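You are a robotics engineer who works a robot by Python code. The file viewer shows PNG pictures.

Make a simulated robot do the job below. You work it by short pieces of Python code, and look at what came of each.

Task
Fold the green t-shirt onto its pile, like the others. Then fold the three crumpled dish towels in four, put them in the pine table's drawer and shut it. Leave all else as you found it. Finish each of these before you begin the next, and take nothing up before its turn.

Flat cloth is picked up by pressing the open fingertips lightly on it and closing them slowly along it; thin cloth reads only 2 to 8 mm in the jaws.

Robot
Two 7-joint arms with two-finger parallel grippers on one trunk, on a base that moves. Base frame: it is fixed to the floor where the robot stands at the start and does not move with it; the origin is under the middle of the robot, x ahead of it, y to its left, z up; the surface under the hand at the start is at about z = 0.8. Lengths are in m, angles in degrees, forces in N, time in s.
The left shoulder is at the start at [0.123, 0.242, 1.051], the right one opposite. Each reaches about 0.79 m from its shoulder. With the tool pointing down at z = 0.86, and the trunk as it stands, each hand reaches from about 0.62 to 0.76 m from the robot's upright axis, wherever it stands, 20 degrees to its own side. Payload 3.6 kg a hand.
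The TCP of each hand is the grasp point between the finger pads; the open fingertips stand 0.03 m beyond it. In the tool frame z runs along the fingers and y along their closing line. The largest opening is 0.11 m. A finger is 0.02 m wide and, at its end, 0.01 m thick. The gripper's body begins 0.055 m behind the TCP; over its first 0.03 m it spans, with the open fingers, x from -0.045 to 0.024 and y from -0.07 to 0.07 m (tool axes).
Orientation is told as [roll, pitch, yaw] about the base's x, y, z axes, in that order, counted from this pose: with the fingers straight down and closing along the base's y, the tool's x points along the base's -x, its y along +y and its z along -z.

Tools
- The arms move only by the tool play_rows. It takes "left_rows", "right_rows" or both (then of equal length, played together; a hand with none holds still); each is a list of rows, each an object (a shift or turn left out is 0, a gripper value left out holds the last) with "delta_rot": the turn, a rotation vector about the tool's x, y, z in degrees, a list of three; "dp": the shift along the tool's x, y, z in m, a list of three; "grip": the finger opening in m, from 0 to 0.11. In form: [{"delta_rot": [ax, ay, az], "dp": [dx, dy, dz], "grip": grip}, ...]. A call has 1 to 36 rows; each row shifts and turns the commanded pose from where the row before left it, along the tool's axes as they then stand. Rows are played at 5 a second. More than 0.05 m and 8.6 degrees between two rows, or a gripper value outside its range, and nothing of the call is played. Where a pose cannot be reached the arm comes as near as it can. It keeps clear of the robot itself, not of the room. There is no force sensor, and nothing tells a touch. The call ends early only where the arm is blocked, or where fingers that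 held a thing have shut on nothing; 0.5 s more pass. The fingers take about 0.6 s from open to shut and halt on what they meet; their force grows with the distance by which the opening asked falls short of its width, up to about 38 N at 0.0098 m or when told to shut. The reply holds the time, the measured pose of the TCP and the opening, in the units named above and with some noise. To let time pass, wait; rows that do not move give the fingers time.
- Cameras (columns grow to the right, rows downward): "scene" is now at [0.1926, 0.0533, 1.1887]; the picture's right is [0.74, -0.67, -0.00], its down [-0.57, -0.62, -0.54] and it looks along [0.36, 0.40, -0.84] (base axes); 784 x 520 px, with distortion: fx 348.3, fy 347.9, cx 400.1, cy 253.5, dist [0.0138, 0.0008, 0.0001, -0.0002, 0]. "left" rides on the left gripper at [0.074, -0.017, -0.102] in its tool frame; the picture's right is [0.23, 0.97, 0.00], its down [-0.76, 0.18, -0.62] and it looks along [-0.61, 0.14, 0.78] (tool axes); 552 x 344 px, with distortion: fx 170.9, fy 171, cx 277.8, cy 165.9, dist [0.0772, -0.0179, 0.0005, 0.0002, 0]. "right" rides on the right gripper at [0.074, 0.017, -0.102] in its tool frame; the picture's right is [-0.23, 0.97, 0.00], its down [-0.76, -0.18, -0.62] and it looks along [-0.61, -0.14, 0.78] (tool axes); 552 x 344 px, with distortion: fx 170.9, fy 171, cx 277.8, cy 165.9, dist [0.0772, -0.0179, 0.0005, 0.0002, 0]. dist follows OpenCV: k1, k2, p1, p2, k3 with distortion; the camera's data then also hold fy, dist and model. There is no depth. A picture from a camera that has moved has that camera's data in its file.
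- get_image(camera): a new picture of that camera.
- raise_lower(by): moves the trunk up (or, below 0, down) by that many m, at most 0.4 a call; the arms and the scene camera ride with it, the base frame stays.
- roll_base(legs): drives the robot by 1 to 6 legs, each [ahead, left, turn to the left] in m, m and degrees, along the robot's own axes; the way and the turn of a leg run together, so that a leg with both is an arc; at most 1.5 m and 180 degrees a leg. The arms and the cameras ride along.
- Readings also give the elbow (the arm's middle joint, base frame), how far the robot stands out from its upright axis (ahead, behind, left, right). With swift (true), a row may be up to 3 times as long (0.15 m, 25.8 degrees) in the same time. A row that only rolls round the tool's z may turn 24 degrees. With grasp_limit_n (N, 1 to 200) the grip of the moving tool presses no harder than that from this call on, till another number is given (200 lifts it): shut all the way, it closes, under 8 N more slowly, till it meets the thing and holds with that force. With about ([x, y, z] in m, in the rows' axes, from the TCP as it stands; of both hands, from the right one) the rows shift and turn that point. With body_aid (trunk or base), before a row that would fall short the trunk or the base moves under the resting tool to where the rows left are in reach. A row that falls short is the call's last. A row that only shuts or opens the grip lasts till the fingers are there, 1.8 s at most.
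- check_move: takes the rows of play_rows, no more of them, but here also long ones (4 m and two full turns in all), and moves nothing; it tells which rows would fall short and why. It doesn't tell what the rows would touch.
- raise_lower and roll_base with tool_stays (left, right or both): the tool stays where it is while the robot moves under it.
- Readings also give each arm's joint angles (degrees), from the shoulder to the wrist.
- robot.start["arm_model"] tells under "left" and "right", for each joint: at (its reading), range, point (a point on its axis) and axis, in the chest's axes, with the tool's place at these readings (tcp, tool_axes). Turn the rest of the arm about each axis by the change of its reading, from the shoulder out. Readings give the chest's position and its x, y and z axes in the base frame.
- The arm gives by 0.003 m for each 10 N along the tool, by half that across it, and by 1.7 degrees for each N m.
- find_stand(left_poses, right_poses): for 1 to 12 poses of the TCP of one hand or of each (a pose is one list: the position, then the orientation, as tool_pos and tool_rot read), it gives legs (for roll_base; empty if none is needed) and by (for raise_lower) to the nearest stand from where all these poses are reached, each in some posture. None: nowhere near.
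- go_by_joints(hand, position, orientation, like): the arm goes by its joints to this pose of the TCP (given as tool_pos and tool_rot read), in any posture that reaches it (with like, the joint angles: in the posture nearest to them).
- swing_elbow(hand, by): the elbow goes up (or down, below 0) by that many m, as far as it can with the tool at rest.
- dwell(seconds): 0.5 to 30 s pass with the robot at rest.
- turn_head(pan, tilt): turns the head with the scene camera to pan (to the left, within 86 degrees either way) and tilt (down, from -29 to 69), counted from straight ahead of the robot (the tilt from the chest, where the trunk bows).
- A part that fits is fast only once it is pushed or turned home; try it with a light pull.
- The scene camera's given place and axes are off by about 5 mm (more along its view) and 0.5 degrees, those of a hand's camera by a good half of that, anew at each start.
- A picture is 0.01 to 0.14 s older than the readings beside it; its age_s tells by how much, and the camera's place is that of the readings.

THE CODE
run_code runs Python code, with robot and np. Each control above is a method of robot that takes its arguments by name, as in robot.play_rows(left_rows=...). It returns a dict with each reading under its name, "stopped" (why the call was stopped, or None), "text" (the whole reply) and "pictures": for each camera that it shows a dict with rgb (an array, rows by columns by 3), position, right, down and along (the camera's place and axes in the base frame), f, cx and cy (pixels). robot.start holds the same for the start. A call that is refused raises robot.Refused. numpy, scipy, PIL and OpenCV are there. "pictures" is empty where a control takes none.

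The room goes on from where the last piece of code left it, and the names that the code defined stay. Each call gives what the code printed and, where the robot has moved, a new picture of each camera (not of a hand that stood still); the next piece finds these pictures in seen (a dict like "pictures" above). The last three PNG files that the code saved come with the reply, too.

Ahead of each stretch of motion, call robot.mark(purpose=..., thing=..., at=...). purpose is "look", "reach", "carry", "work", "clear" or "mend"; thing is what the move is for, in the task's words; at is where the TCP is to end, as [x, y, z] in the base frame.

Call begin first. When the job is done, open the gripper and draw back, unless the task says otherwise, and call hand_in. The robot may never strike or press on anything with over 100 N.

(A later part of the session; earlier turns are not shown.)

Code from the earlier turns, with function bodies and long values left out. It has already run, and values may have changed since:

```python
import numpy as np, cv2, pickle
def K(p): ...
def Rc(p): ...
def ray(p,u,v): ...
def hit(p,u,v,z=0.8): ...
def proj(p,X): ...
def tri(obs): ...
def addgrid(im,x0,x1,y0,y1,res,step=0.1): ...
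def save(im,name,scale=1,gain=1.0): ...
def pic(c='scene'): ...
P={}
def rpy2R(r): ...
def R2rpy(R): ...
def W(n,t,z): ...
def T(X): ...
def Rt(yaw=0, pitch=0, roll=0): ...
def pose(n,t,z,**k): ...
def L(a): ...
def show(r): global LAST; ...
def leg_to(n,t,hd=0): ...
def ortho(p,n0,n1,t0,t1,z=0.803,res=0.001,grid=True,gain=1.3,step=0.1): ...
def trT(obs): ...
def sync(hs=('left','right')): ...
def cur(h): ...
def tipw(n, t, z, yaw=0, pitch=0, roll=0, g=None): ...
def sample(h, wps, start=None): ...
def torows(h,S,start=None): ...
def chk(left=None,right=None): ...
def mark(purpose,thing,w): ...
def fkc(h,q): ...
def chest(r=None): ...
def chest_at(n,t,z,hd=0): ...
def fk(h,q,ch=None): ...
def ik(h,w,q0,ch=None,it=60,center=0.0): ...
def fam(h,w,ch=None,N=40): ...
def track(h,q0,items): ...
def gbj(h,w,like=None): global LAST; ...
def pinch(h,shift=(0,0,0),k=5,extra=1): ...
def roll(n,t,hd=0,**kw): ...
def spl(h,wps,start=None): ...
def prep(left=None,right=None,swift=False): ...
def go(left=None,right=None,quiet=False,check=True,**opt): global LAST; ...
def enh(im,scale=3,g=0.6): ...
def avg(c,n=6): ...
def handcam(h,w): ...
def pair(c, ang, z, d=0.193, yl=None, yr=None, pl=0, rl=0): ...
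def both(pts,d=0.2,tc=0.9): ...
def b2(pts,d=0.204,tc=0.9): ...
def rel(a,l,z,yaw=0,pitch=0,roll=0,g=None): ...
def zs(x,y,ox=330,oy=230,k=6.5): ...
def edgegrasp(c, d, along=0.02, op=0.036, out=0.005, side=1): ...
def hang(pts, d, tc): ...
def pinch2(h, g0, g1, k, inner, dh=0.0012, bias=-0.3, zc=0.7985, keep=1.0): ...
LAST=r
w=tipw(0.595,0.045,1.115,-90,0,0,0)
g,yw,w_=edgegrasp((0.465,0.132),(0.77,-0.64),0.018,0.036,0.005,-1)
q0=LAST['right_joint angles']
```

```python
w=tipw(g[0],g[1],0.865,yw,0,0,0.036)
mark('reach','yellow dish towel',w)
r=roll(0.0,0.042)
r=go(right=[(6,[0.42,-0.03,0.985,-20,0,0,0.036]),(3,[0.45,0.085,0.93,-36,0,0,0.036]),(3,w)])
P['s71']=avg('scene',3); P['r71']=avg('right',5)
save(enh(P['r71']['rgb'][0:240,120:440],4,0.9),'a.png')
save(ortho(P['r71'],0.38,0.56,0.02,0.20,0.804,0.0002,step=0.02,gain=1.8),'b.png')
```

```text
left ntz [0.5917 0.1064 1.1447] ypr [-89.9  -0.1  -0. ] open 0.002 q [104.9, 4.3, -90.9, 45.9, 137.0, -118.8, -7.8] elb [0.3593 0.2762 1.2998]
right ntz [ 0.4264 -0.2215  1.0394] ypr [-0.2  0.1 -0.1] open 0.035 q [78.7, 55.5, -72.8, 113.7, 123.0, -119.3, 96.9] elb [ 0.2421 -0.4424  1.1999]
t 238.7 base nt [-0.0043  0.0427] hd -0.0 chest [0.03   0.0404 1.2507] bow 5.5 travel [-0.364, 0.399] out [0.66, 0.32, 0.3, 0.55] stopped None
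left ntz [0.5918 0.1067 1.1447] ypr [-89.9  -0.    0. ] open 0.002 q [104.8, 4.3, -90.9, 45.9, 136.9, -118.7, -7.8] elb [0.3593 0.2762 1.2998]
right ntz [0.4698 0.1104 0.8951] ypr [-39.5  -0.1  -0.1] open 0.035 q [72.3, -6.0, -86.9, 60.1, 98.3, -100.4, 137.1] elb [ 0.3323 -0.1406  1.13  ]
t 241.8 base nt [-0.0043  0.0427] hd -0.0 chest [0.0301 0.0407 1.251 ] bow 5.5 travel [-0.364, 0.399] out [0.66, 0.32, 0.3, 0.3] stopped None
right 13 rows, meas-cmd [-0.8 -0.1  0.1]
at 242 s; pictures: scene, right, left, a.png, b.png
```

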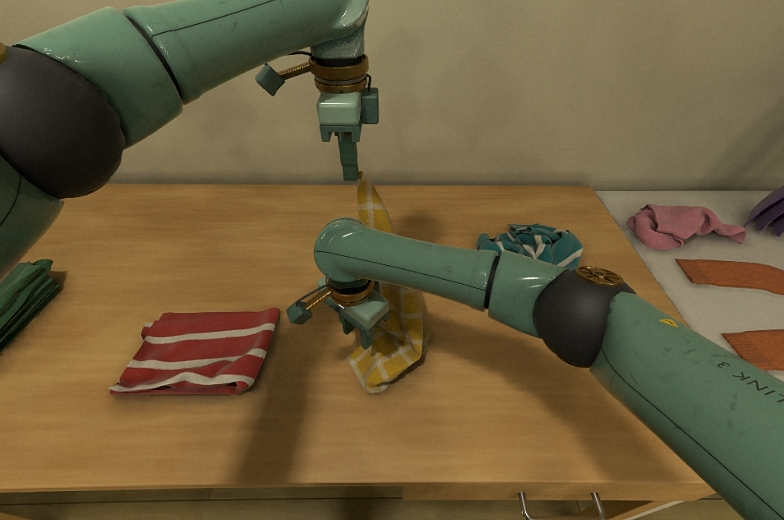

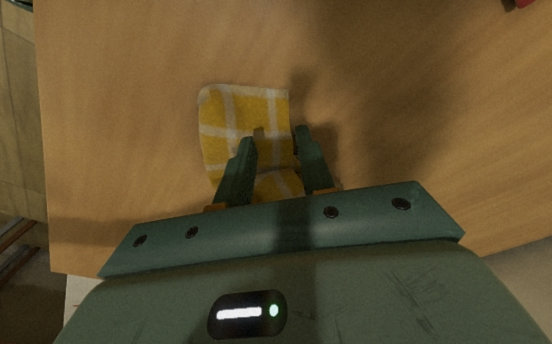

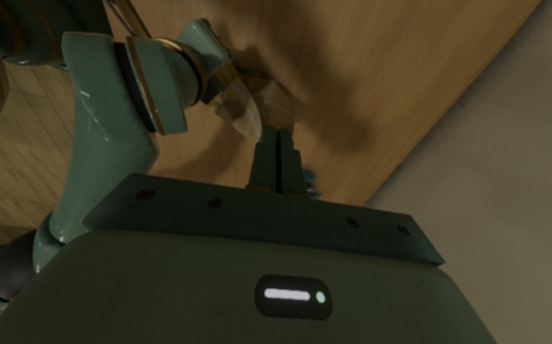

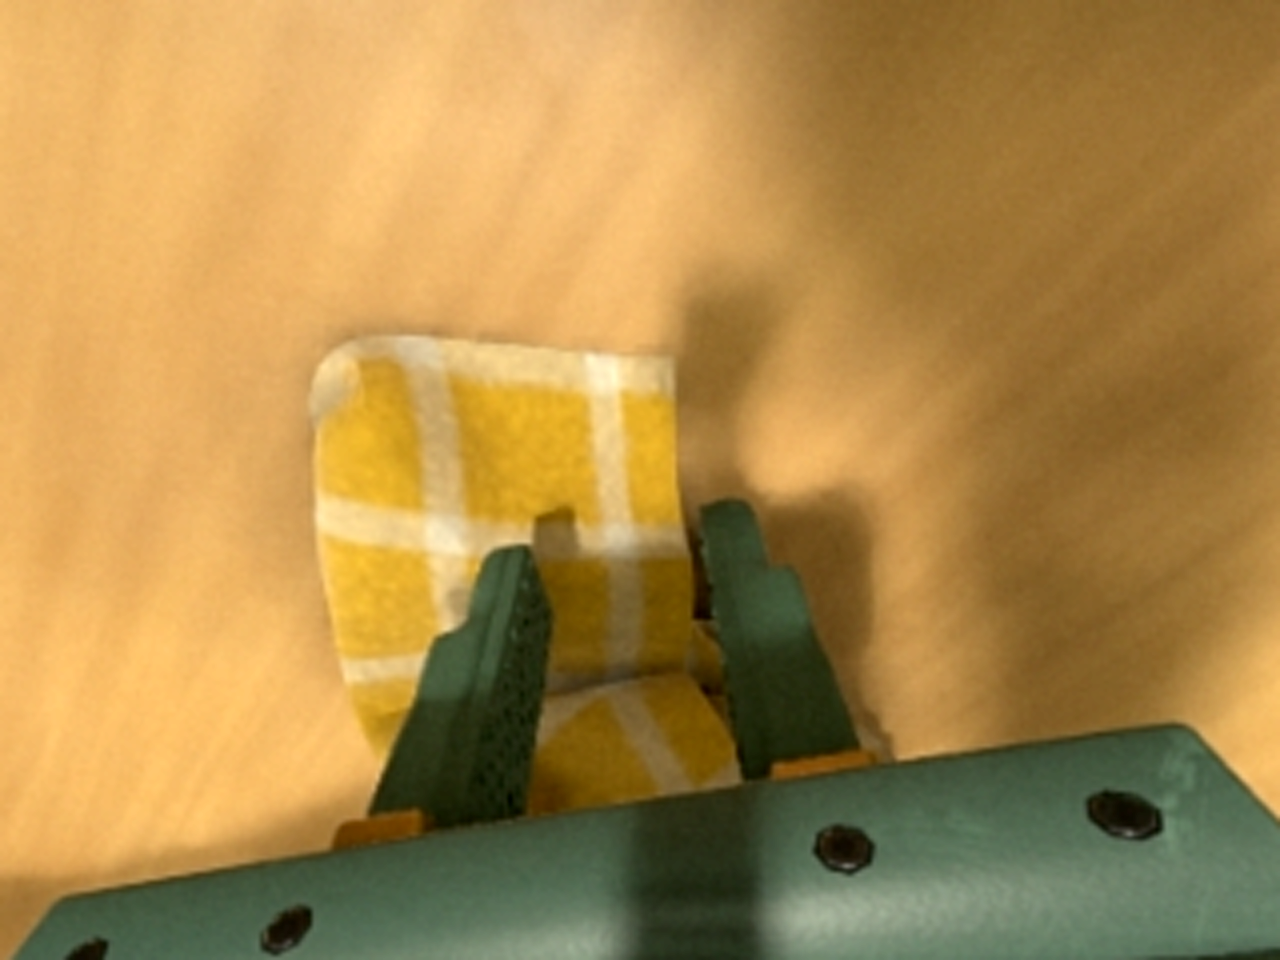

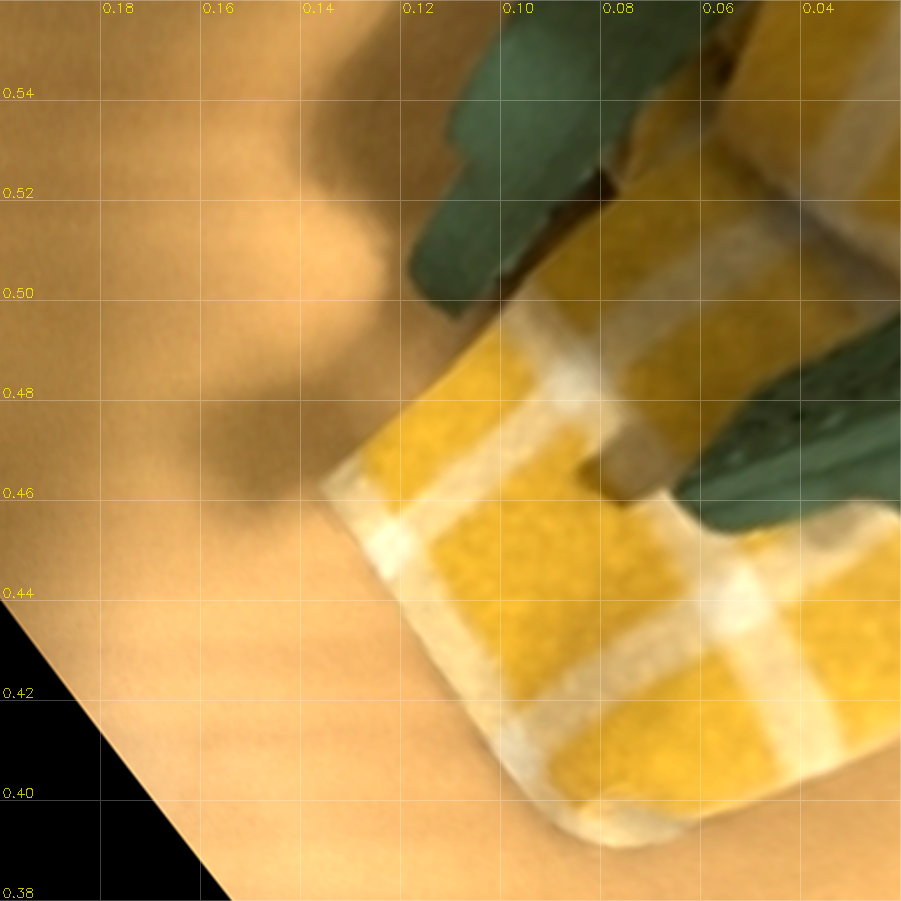

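```python
g,yw,w_=edgegrasp((0.463,0.136),(np.cos(np.radians(-47)),np.sin(np.radians(-47))),0.017,0.037,0.006,-1); print(g,yw)
w=tipw(g[0],g[1],0.8005,yw,0,0.4,0.037)
mark('reach','yellow dish towel',w)
r=go(right=[(3,tipw(g[0],g[1],0.814,yw,0,0.4,0.037)),(2,w)])
P['r72']=avg('right',2)
r=go(right=pinch('right'),quiet=True); print(r['right_opening'])
if r['right_opening']>0.001:
    w=tipw(0.468,0.105,0.86,yw+8,0,0,0)
    mark('work','yellow dish towel',w)
    r=go(right=[(3,w)])
P['r73']=avg('right',3)
save(enh(P['r72']['rgb'][0:240,120:440],3,0.9),'a.png')
save(enh(P['r73']['rgb'][0:240,120:440],3,0.9),'b.png')
```

```text
[0.4655 0.115 ] -47.0
left ntz [0.5909 0.1064 1.1452] ypr [-89.9  -0.    0.1] open 0.002 q [104.8, 4.3, -90.9, 45.9, 136.9, -118.7, -7.8] elb [0.3593 0.2762 1.2998]
right ntz [0.4647 0.1155 0.8335] ypr [-46.8  -0.1   0.1] open 0.035 q [66.2, -10.2, -88.5, 49.4, 90.4, -91.4, 136.2] elb [ 0.3124 -0.1177  1.1032]
t 243.1 base nt [-0.0044  0.0426] hd -0.0 chest [0.0291 0.0404 1.2512] bow 5.5 travel [-0.364, 0.399] out [0.65, 0.32, 0.3, 0.3] stopped None
right 5 rows, meas-cmd [-0.6  0.6  3. ]
0.0026
left ntz [0.5917 0.1069 1.1447] ypr [-89.9  -0.    0. ] open 0.002 q [104.9, 4.3, -90.9, 45.9, 136.9, -118.7, -7.8] elb [0.3593 0.2762 1.2998]
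right ntz [0.4678 0.1055 0.8898] ypr [-39.1  -0.1  -0.2] open 0.0026 q [71.2, -5.0, -86.2, 61.3, 97.1, -100.8, 137.0] elb [ 0.3309 -0.1453  1.124 ]
t 246.8 base nt [-0.0043  0.0427] hd -0.0 chest [0.0301 0.0407 1.2512] bow 5.5 travel [-0.364, 0.399] out [0.66, 0.32, 0.31, 0.3] stopped None
right 3 rows, meas-cmd [-0.2  0.5 -0.2]
at 247 s; pictures: scene, right, a.png, b.png
```

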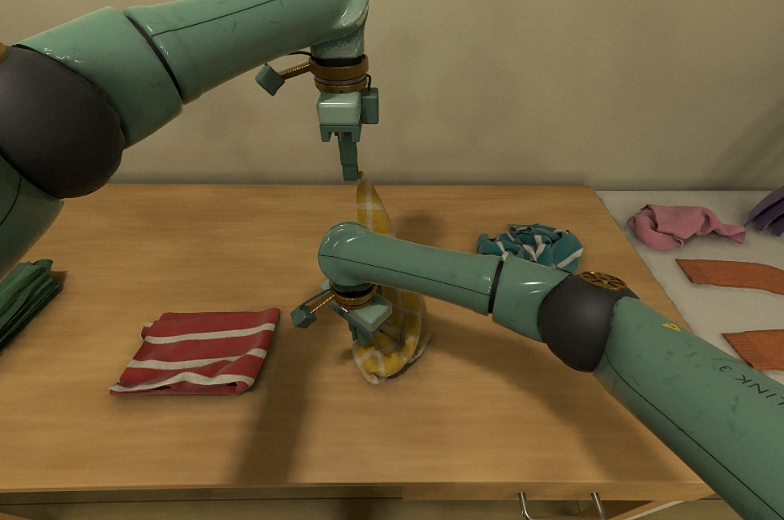

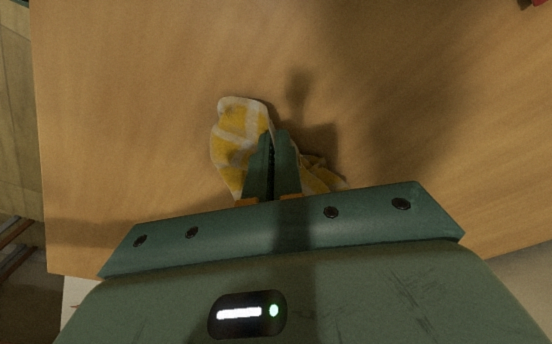

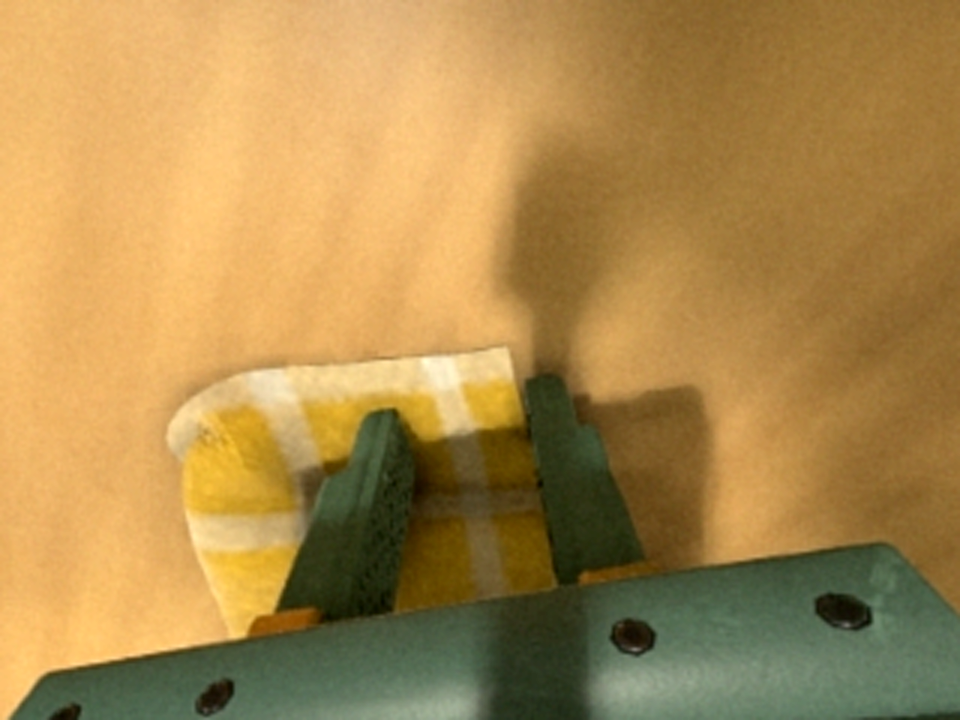

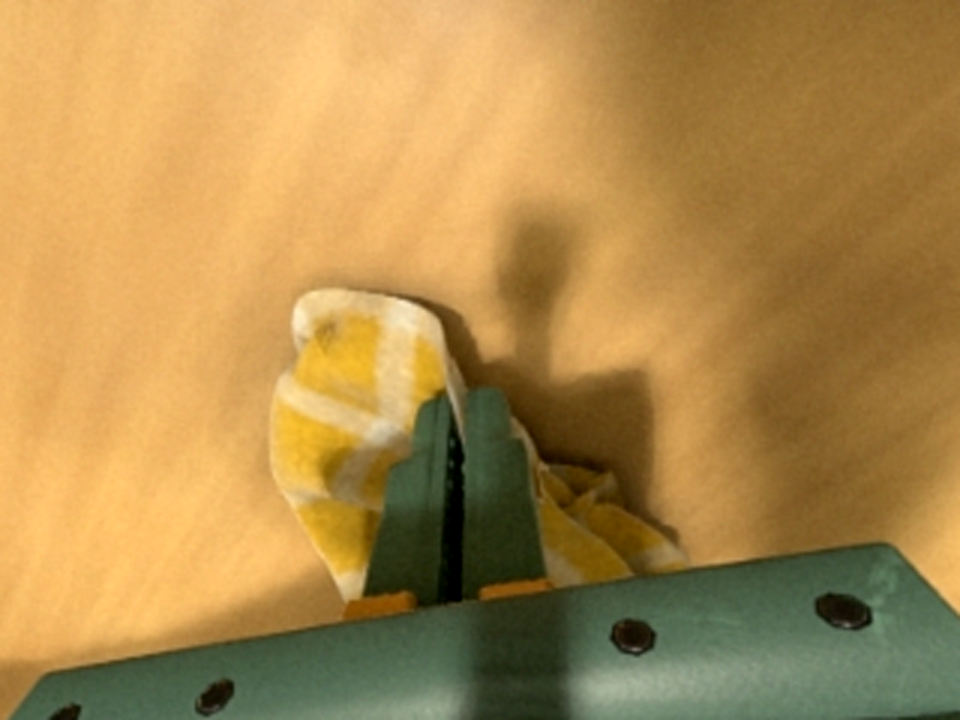

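```python
tc=0.005; d=0.42
wl=tipw(0.56,tc+d/2,1.17,-90,0,0,0); wr=tipw(0.56,tc-d/2,1.17,90,0,0,0)
mark('work','yellow dish towel',wr)
r=go(left=[(5,tipw(0.585,0.15,1.15,-90,0,0,0)),(6,tipw(0.57,0.2,1.168,-90,0,0,0)),(6,wl)],
     right=[(5,tipw(0.45,0.0,0.97,0,0,0,0)),(6,tipw(0.48,-0.125,1.085,48,0,0,0)),(6,wr)])
P['s74']=avg('scene',5)
save(enh(P['s74']['rgb'][100:420,200:640],3,0.8),'a.png')
```

```text
left ntz [0.5605 0.2154 1.1998] ypr [-89.9  -0.1  -0. ] open 0.002 q [111.1, 24.8, -90.7, 66.8, 145.2, -126.0, -2.4] elb [0.3339 0.3865 1.33  ]
right ntz [ 0.56   -0.2051  1.2   ] ypr [89.9  0.3  0.1] open 0.0024 q [101.7, 31.9, -73.0, 68.2, 144.2, -143.5, 3.2] elb [ 0.3251 -0.3424  1.29  ]
t 251.0 base nt [-0.0044  0.0426] hd -0.0 chest [0.0297 0.0405 1.2524] bow 5.5 travel [-0.364, 0.399] out [0.62, 0.32, 0.41, 0.46] stopped None
left 17 rows, meas-cmd [ 0.5  0.4 -0.2]
right 17 rows, meas-cmd [-0.  -0.1  0. ]
at 251 s; pictures: scene, right, left, a.png
```

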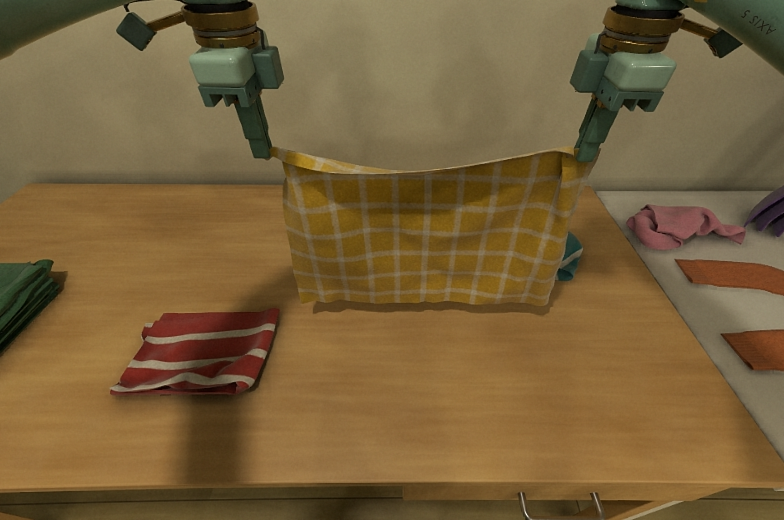

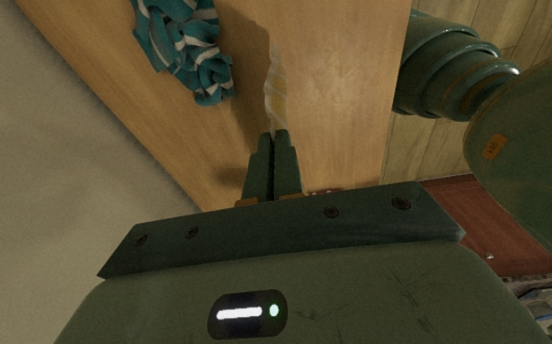

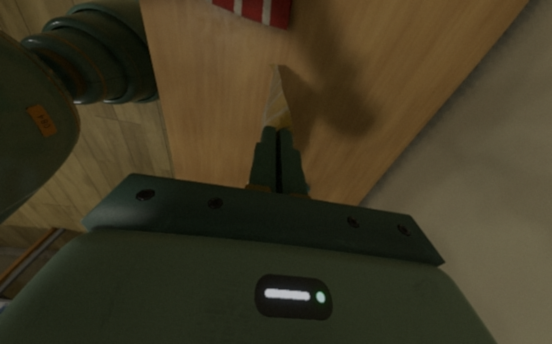

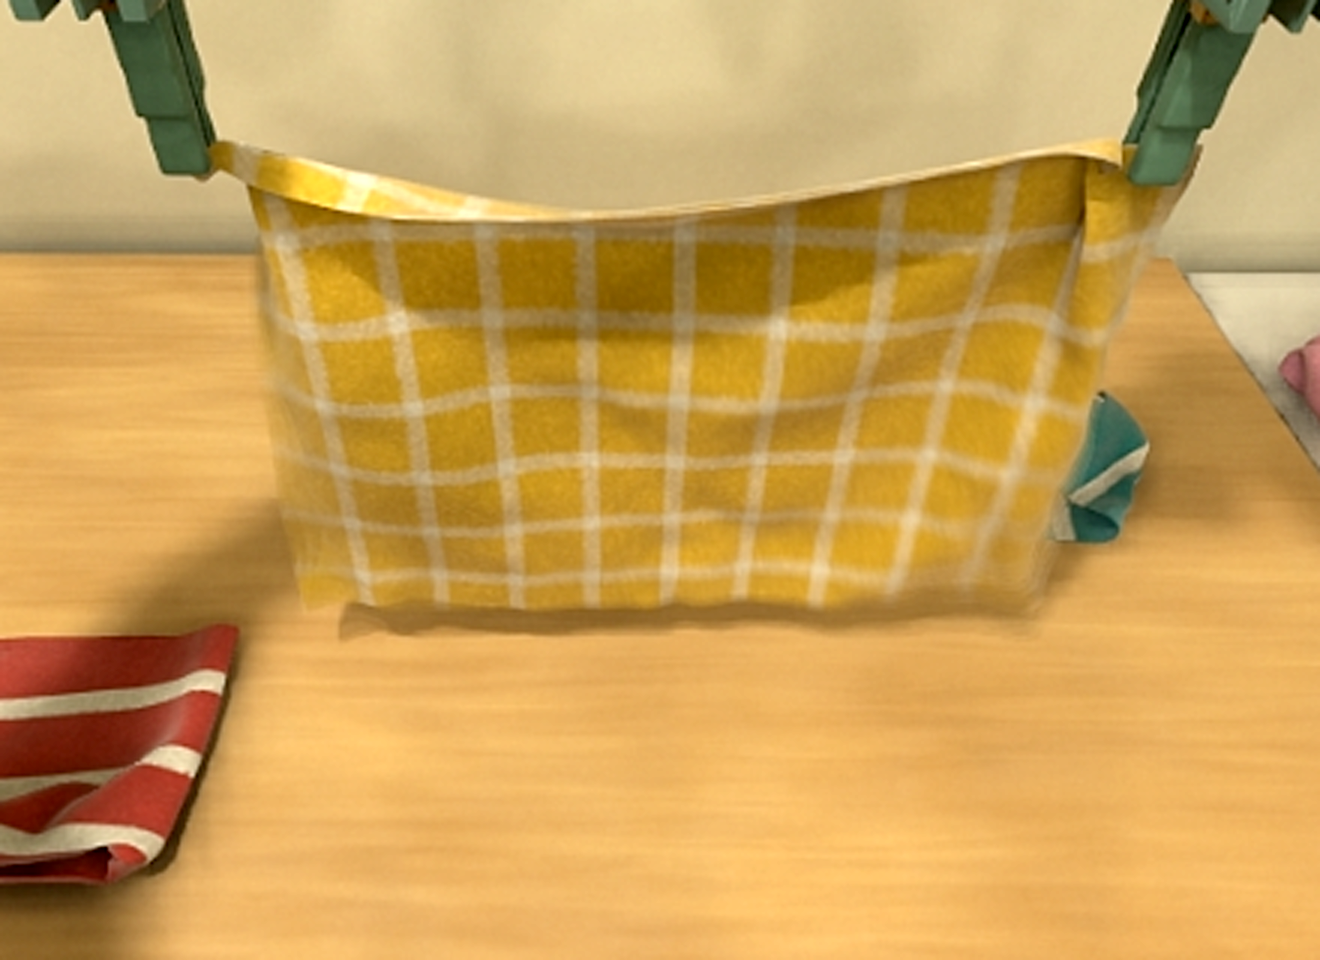

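```python
import time
P['s75']=avg('scene',2); P['l75']=avg('left',3); P['r75']=avg('right',3)
save(enh(P['s75']['rgb'][120:330,240:620],4,0.8),'a.png')
save(enh(P['l75']['rgb'][40:200,200:360],6,0.7),'b.png')
def hitn(p,u,v,n):
    o=T(np.array(p['position'])); a=T(hit(p,u,v,0.5)); s=(n-o[0])/(a[0]-o[0]); return o+(a-o)*s
for uv in [(302,303),(427,302),(546,303),(427,172),(270,150)]: print(uv,np.round(hitn(P['s75'],*uv,0.56),3))
```

```text
(302, 303) [0.56  0.237 0.841]
(427, 302) [ 0.56  -0.014  0.844]
(546, 303) [ 0.56  -0.254  0.84 ]
(427, 172) [0.56  0.002 1.143]
(270, 150) [0.56  0.213 1.177]
at 254 s; pictures: a.png, b.png
```

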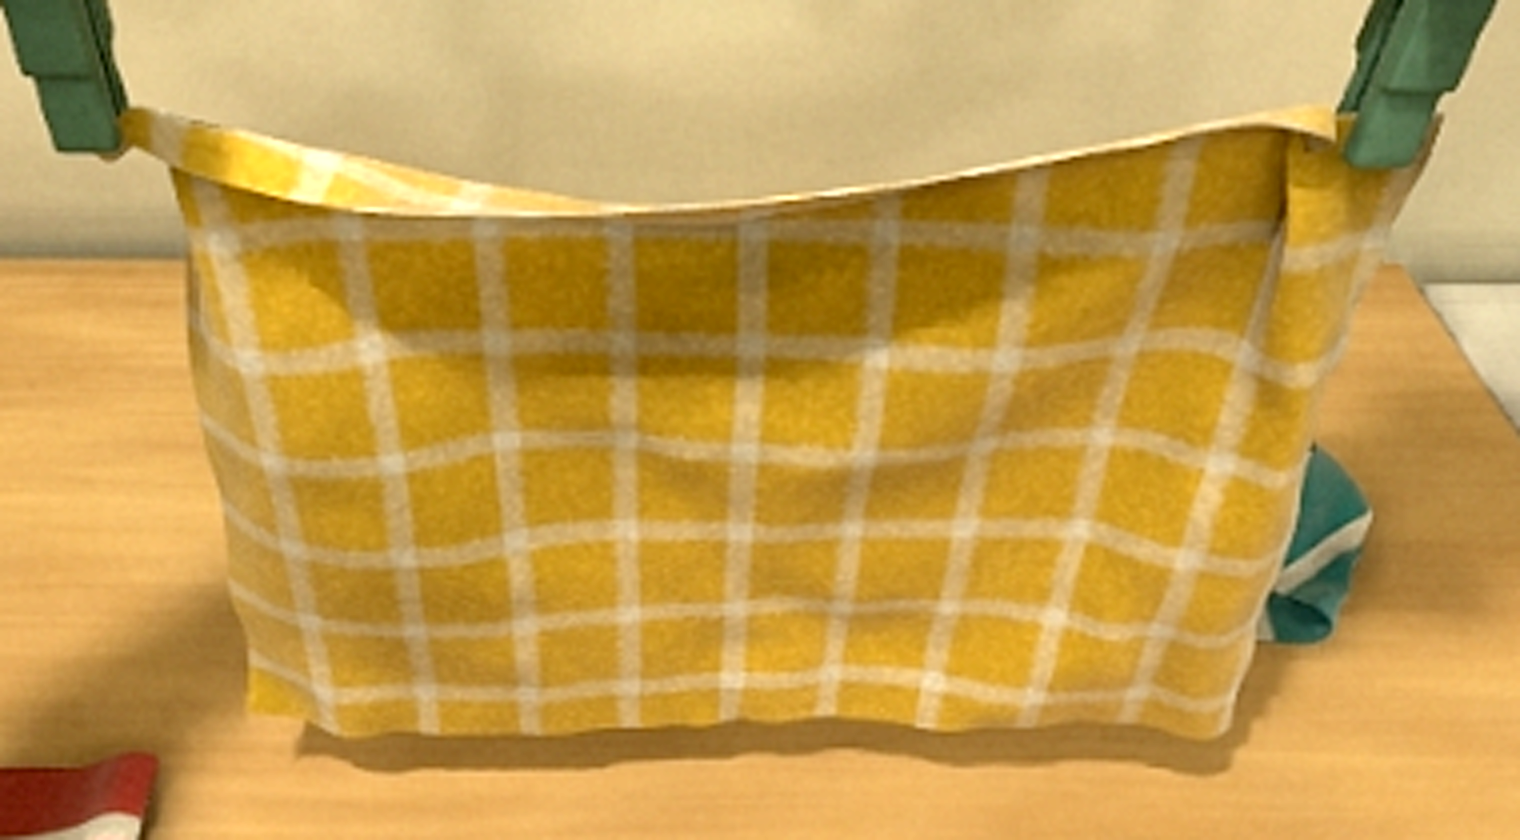

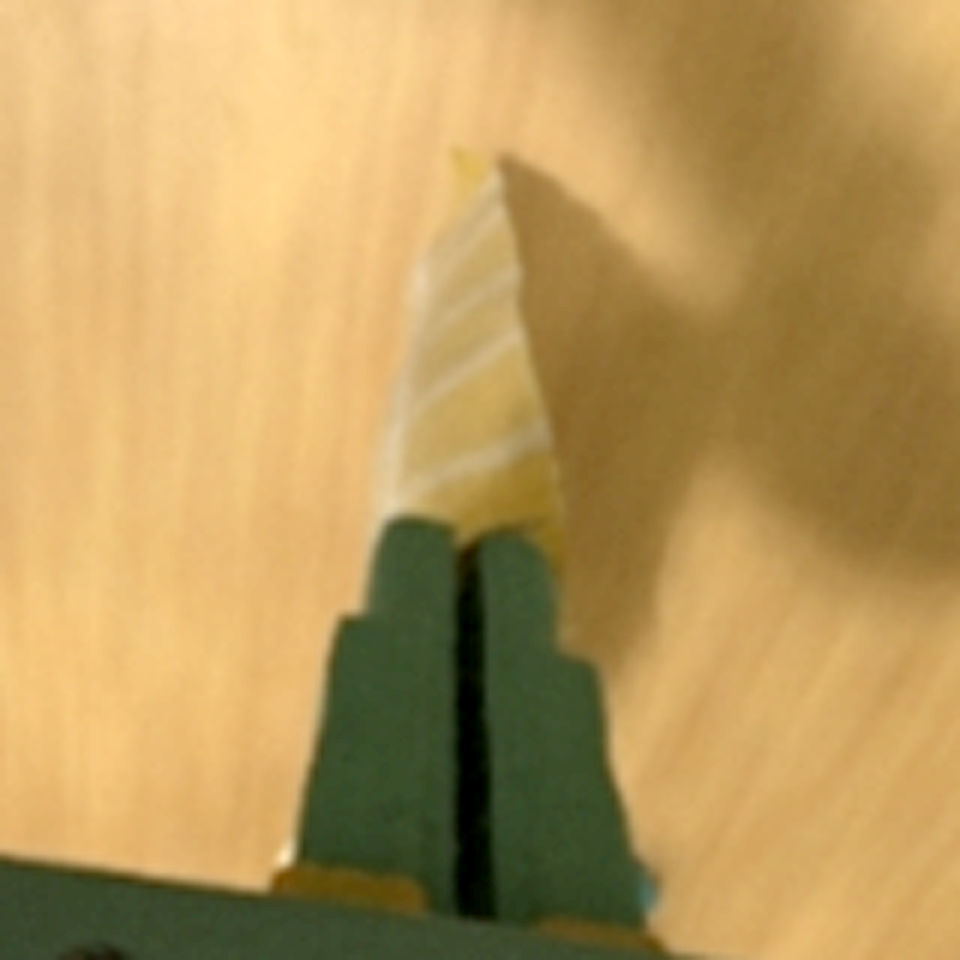

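```python
tc=0.008; d=0.456
Lw,Rw=hang([(5,.585,.36,10),(2,.59,.335,12),(3,.515,.29,12),(3,.425,.225,8),(4,.335,.155,0)],d,tc)
mark('work','yellow dish towel',Rw[-1][1])
r=go(left=Lw,right=Rw)
P['s76']=avg('scene',3); P['l76']=avg('left',3); P['r76']=avg('right',3)
save(enh(P['s76']['rgb'][250:500,180:680],3,0.8),'a.png')
save(ortho(P['s76'],0.30,0.66,-0.32,0.32,0.804,0.0005,step=0.05,gain=1.4),'b.png')
```

```text
left ntz [0.3353 0.236  0.9893] ypr [-90.1   0.4  -0.1] open 0.002 q [88.1, 53.0, -97.2, 132.2, 108.6, -99.8, 20.9] elb [0.2589 0.514  1.2188]
right ntz [ 0.3343 -0.2197  0.9894] ypr [89.8 -0.  -0.1] open 0.0024 q [62.9, 64.2, -68.7, 133.0, 111.5, -113.7, 13.2] elb [ 0.1889 -0.4712  1.1729]
t 257.7 base nt [-0.0043  0.0427] hd -0.0 chest [0.0299 0.0403 1.2516] bow 5.5 travel [-0.364, 0.399] out [0.4, 0.32, 0.54, 0.58] stopped None
left 17 rows, meas-cmd [ 0.3 -0.   0.3]
right 17 rows, meas-cmd [-0.7  0.3  0.4]
at 258 s; pictures: scene, right, left, a.png, b.png
```

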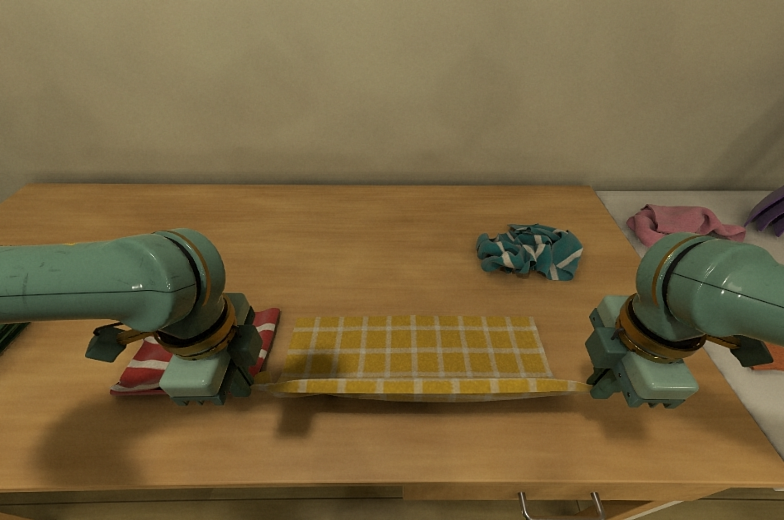

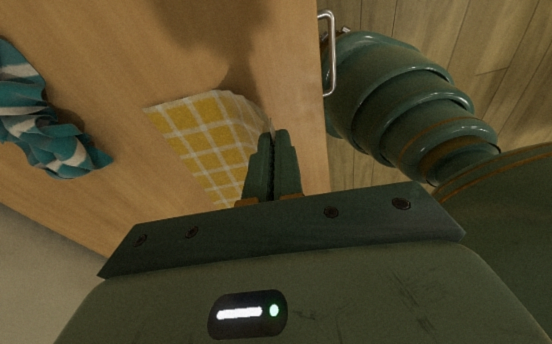

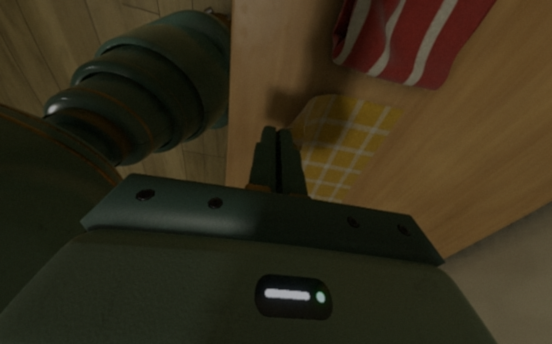

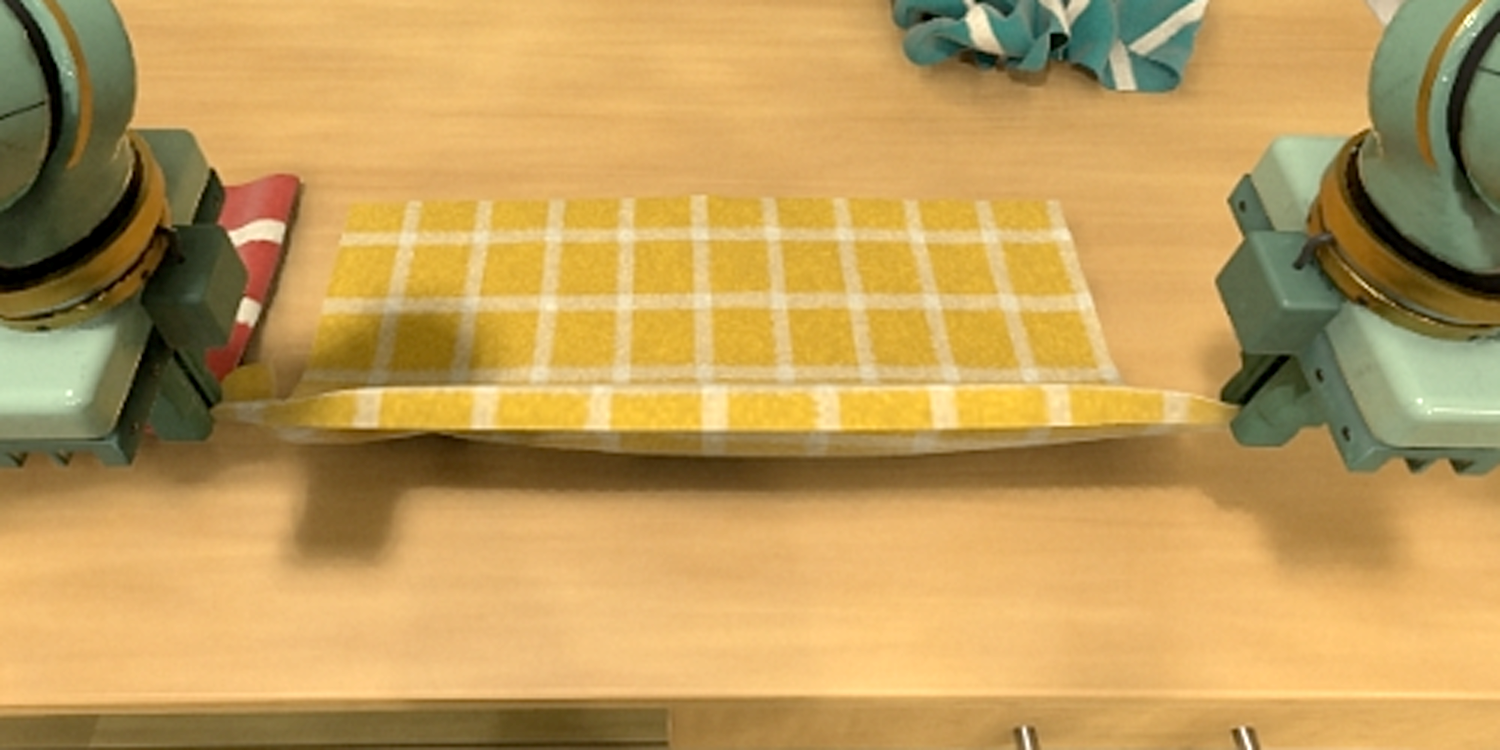

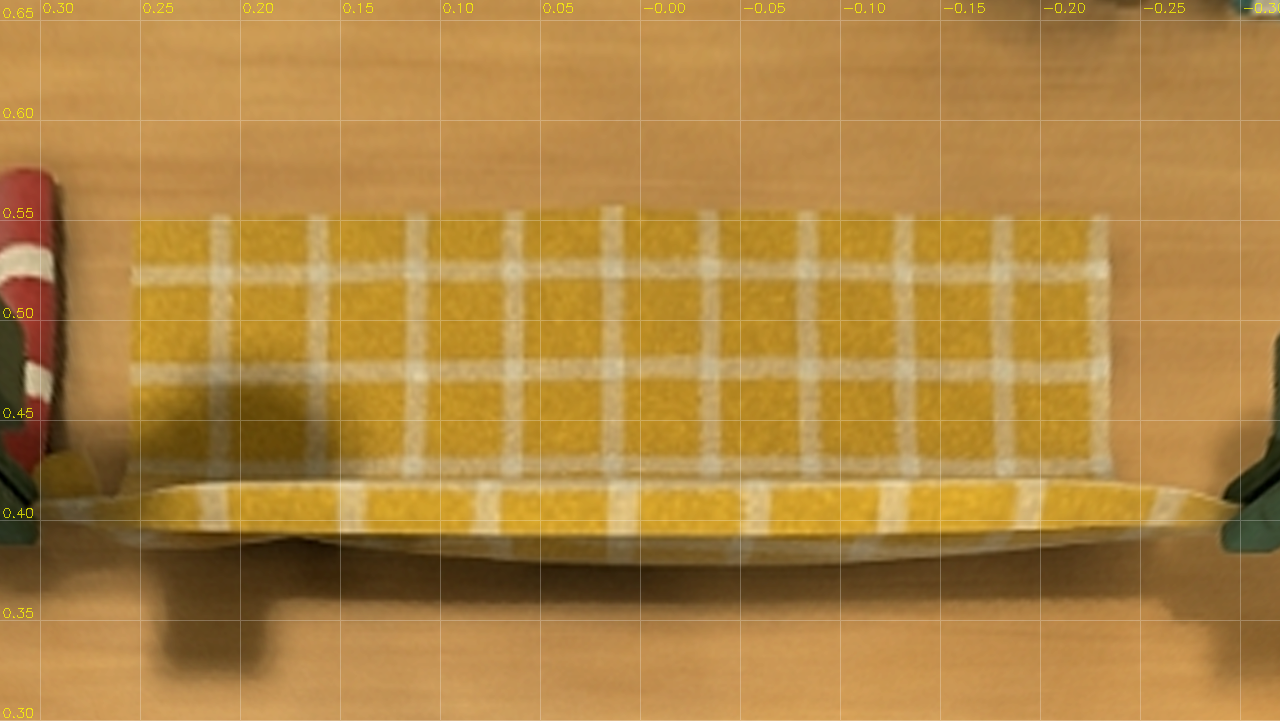

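```python
print(T(hit(P['r76'],143,108,0.804)),T(hit(P['l76'],403,108,0.804)))
Lw,Rw=hang([(3,.405,.122,-8),(3,.485,.062,-16),(4,.540,.014,-22)],d,tc)
mark('work','yellow dish towel',Rw[-1][1])
r=go(left=Lw,right=Rw)
P['s77']=avg('scene',3); P['l77']=avg('left',3); P['r77']=avg('right',3)
save(enh(P['s77']['rgb'][250:450,220:640],3,0.8),'a.png')
save(ortho(P['s77'],0.30,0.66,-0.32,0.32,0.806,0.0005,step=0.05,gain=1.4),'b.png')
```

```text
[ 0.557  -0.2396  0.804 ] [0.5417 0.2499 0.804 ]
Traceback (most recent call last):
  File "code103", line 5, in <module>
    r=go(left=Lw,right=Rw)
  File "code24", line 32, in go
    if 'every row is in reach' not in c['text']: raise RuntimeError('not played (%d rows): '%N+c['text'])
                                                 ^^^^^^^^^^^^^^^^^^^^^^^^^^^^^^^^^^^^^^^^^^^^^^^^^^^^^^^^
RuntimeError: not played (10 rows): left hand would fall short: row 10 (row 10: the arm is stretched; short by 0.012 m and 1.0 degrees; the last pose is in reach with the trunk moved by -0.1 m; with body_aid the robot looks for a place from which the rows are in reach)
right hand would fall short: row 10 (row 10: the arm is stretched; short by 0.011 m and 1.0 degrees; the last pose is in reach with the trunk moved by -0.1 m; with body_aid the robot looks for a place from which the rows are in reach)
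at 258 s; pictures: scene
```

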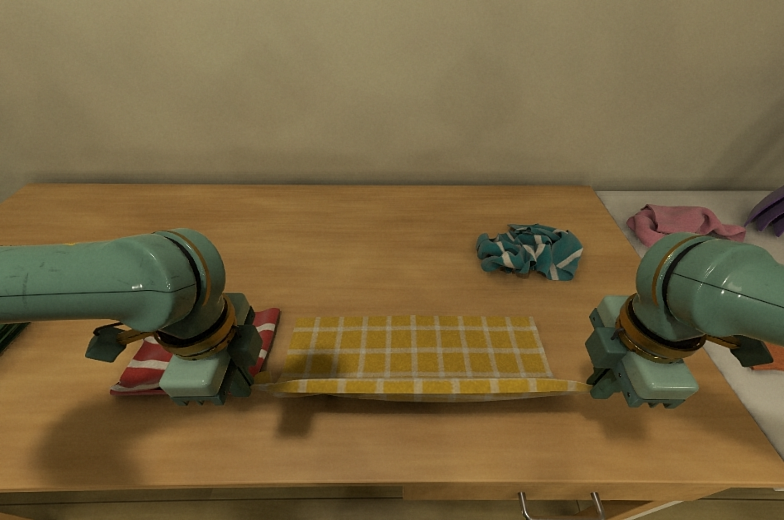

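```python
Lw,Rw=hang([(3,.405,.122,-10),(3,.485,.062,-18),(4,.539,.014,-15)],d,tc)
mark('work','yellow dish towel',Rw[-1][1])
r=go(left=Lw,right=Rw)
P['s77']=avg('scene',3); P['l77']=avg('left',3); P['r77']=avg('right',3)
save(enh(P['s77']['rgb'][250:450,220:640],3,0.8),'a.png')
save(ortho(P['s77'],0.30,0.66,-0.32,0.32,0.806,0.0005,step=0.05,gain=1.4),'b.png')
```

```text
left ntz [0.5466 0.2362 0.8475] ypr [-90.1  -0.  -14.9] open 0.0019 q [74.0, 12.9, -90.8, 36.0, 119.0, -100.4, -35.7] elb [0.3388 0.3231 1.1351]
right ntz [ 0.5466 -0.2194  0.8471] ypr [90.   0.2 14.9] open 0.0026 q [66.8, 17.9, -66.4, 36.5, 102.6, -110.2, -38.8] elb [ 0.3221 -0.2723  1.1128]
t 260.5 base nt [-0.0043  0.0427] hd -0.0 chest [0.0302 0.0406 1.2508] bow 5.5 travel [-0.364, 0.399] out [0.66, 0.32, 0.35, 0.38] stopped None
left 10 rows, meas-cmd [-0.2  0.2  0.5]
right 10 rows, meas-cmd [-0.2  0.6  0.1]
at 260 s; pictures: scene, right, left, a.png, b.png
```

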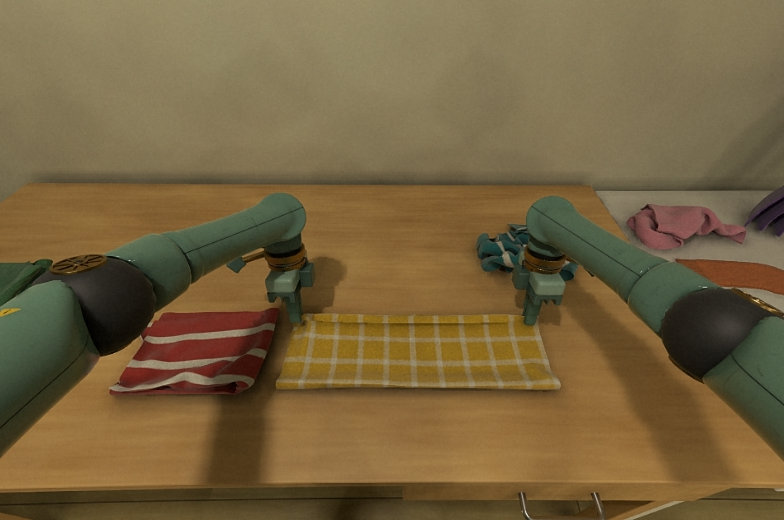

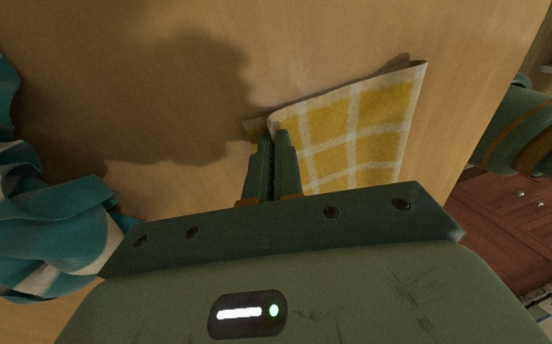

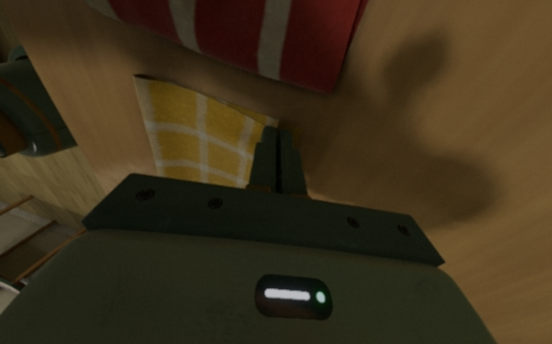

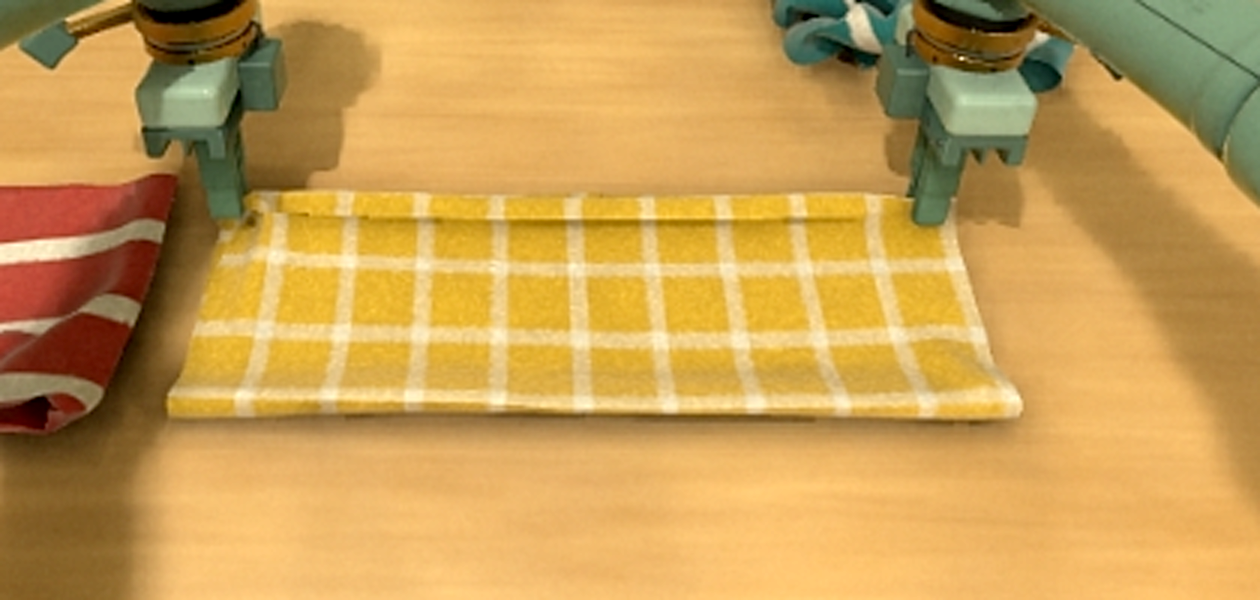

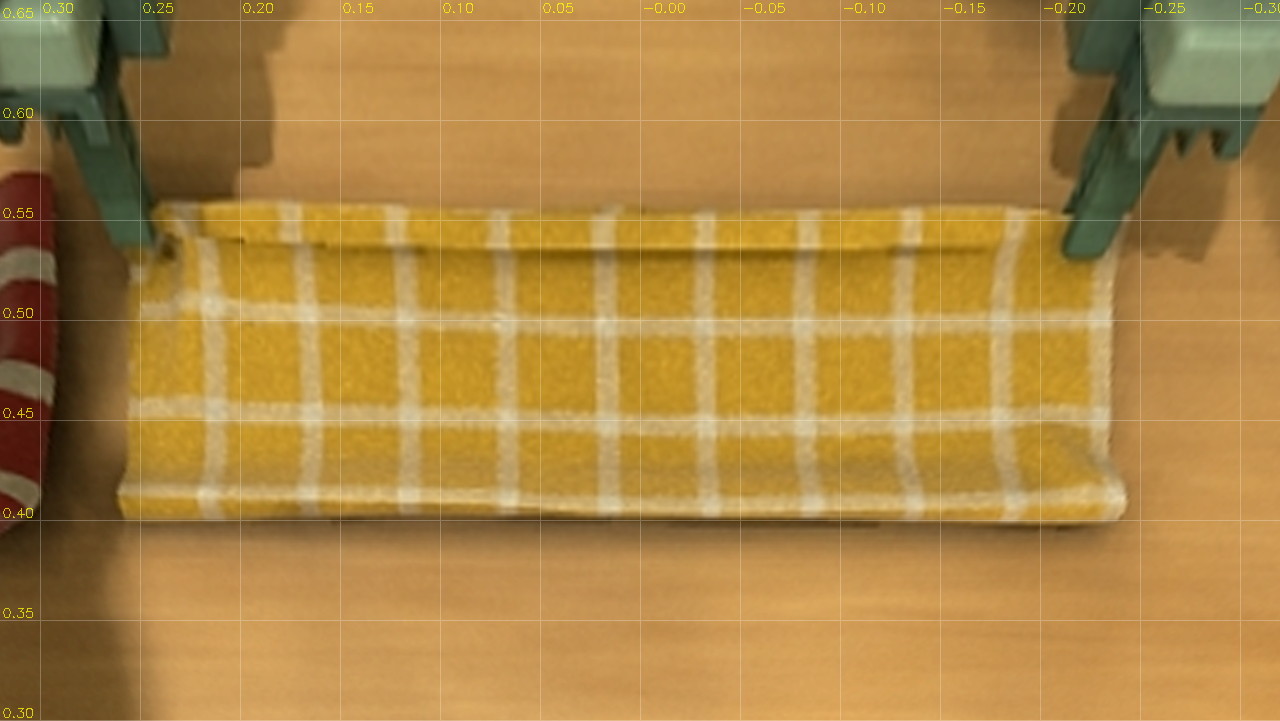

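```python
Lw,Rw=hang([(3,.548,.015,-8,.026),(3,.583,.012,4,.026),(3,.58,.07,6,.036)],d,tc)
mark('clear','yellow dish towel',Rw[-1][1])
r=go(left=Lw,right=Rw)
P['s78']=avg('scene',3); P['l78']=avg('left',3); P['r78']=avg('right',3)
save(enh(P['s78']['rgb'][250:450,220:640],3,0.8),'a.png')
save(ortho(P['s78'],0.30,0.66,-0.32,0.32,0.806,0.0005,step=0.05,gain=1.4),'b.png')
```

```text
left ntz [0.5764 0.236  0.9036] ypr [-89.9   0.2   6.1] open 0.0355 q [80.6, 27.5, -94.2, 67.6, 101.4, -83.1, -22.9] elb [0.33   0.4    1.1731]
right ntz [ 0.5765 -0.2197  0.9039] ypr [90.   0.2 -6.1] open 0.0355 q [65.4, 32.0, -65.2, 67.9, 90.9, -98.3, -28.8] elb [ 0.2955 -0.3447  1.1201]
t 262.7 base nt [-0.0043  0.0427] hd -0.0 chest [0.0302 0.0405 1.2511] bow 5.5 travel [-0.364, 0.399] out [0.63, 0.32, 0.43, 0.46] stopped None
left 9 rows, meas-cmd [-0.5 -0.  -0.2]
right 9 rows, meas-cmd [-0.3  0.3  0.1]
at 263 s; pictures: scene, right, left, a.png, b.png
```

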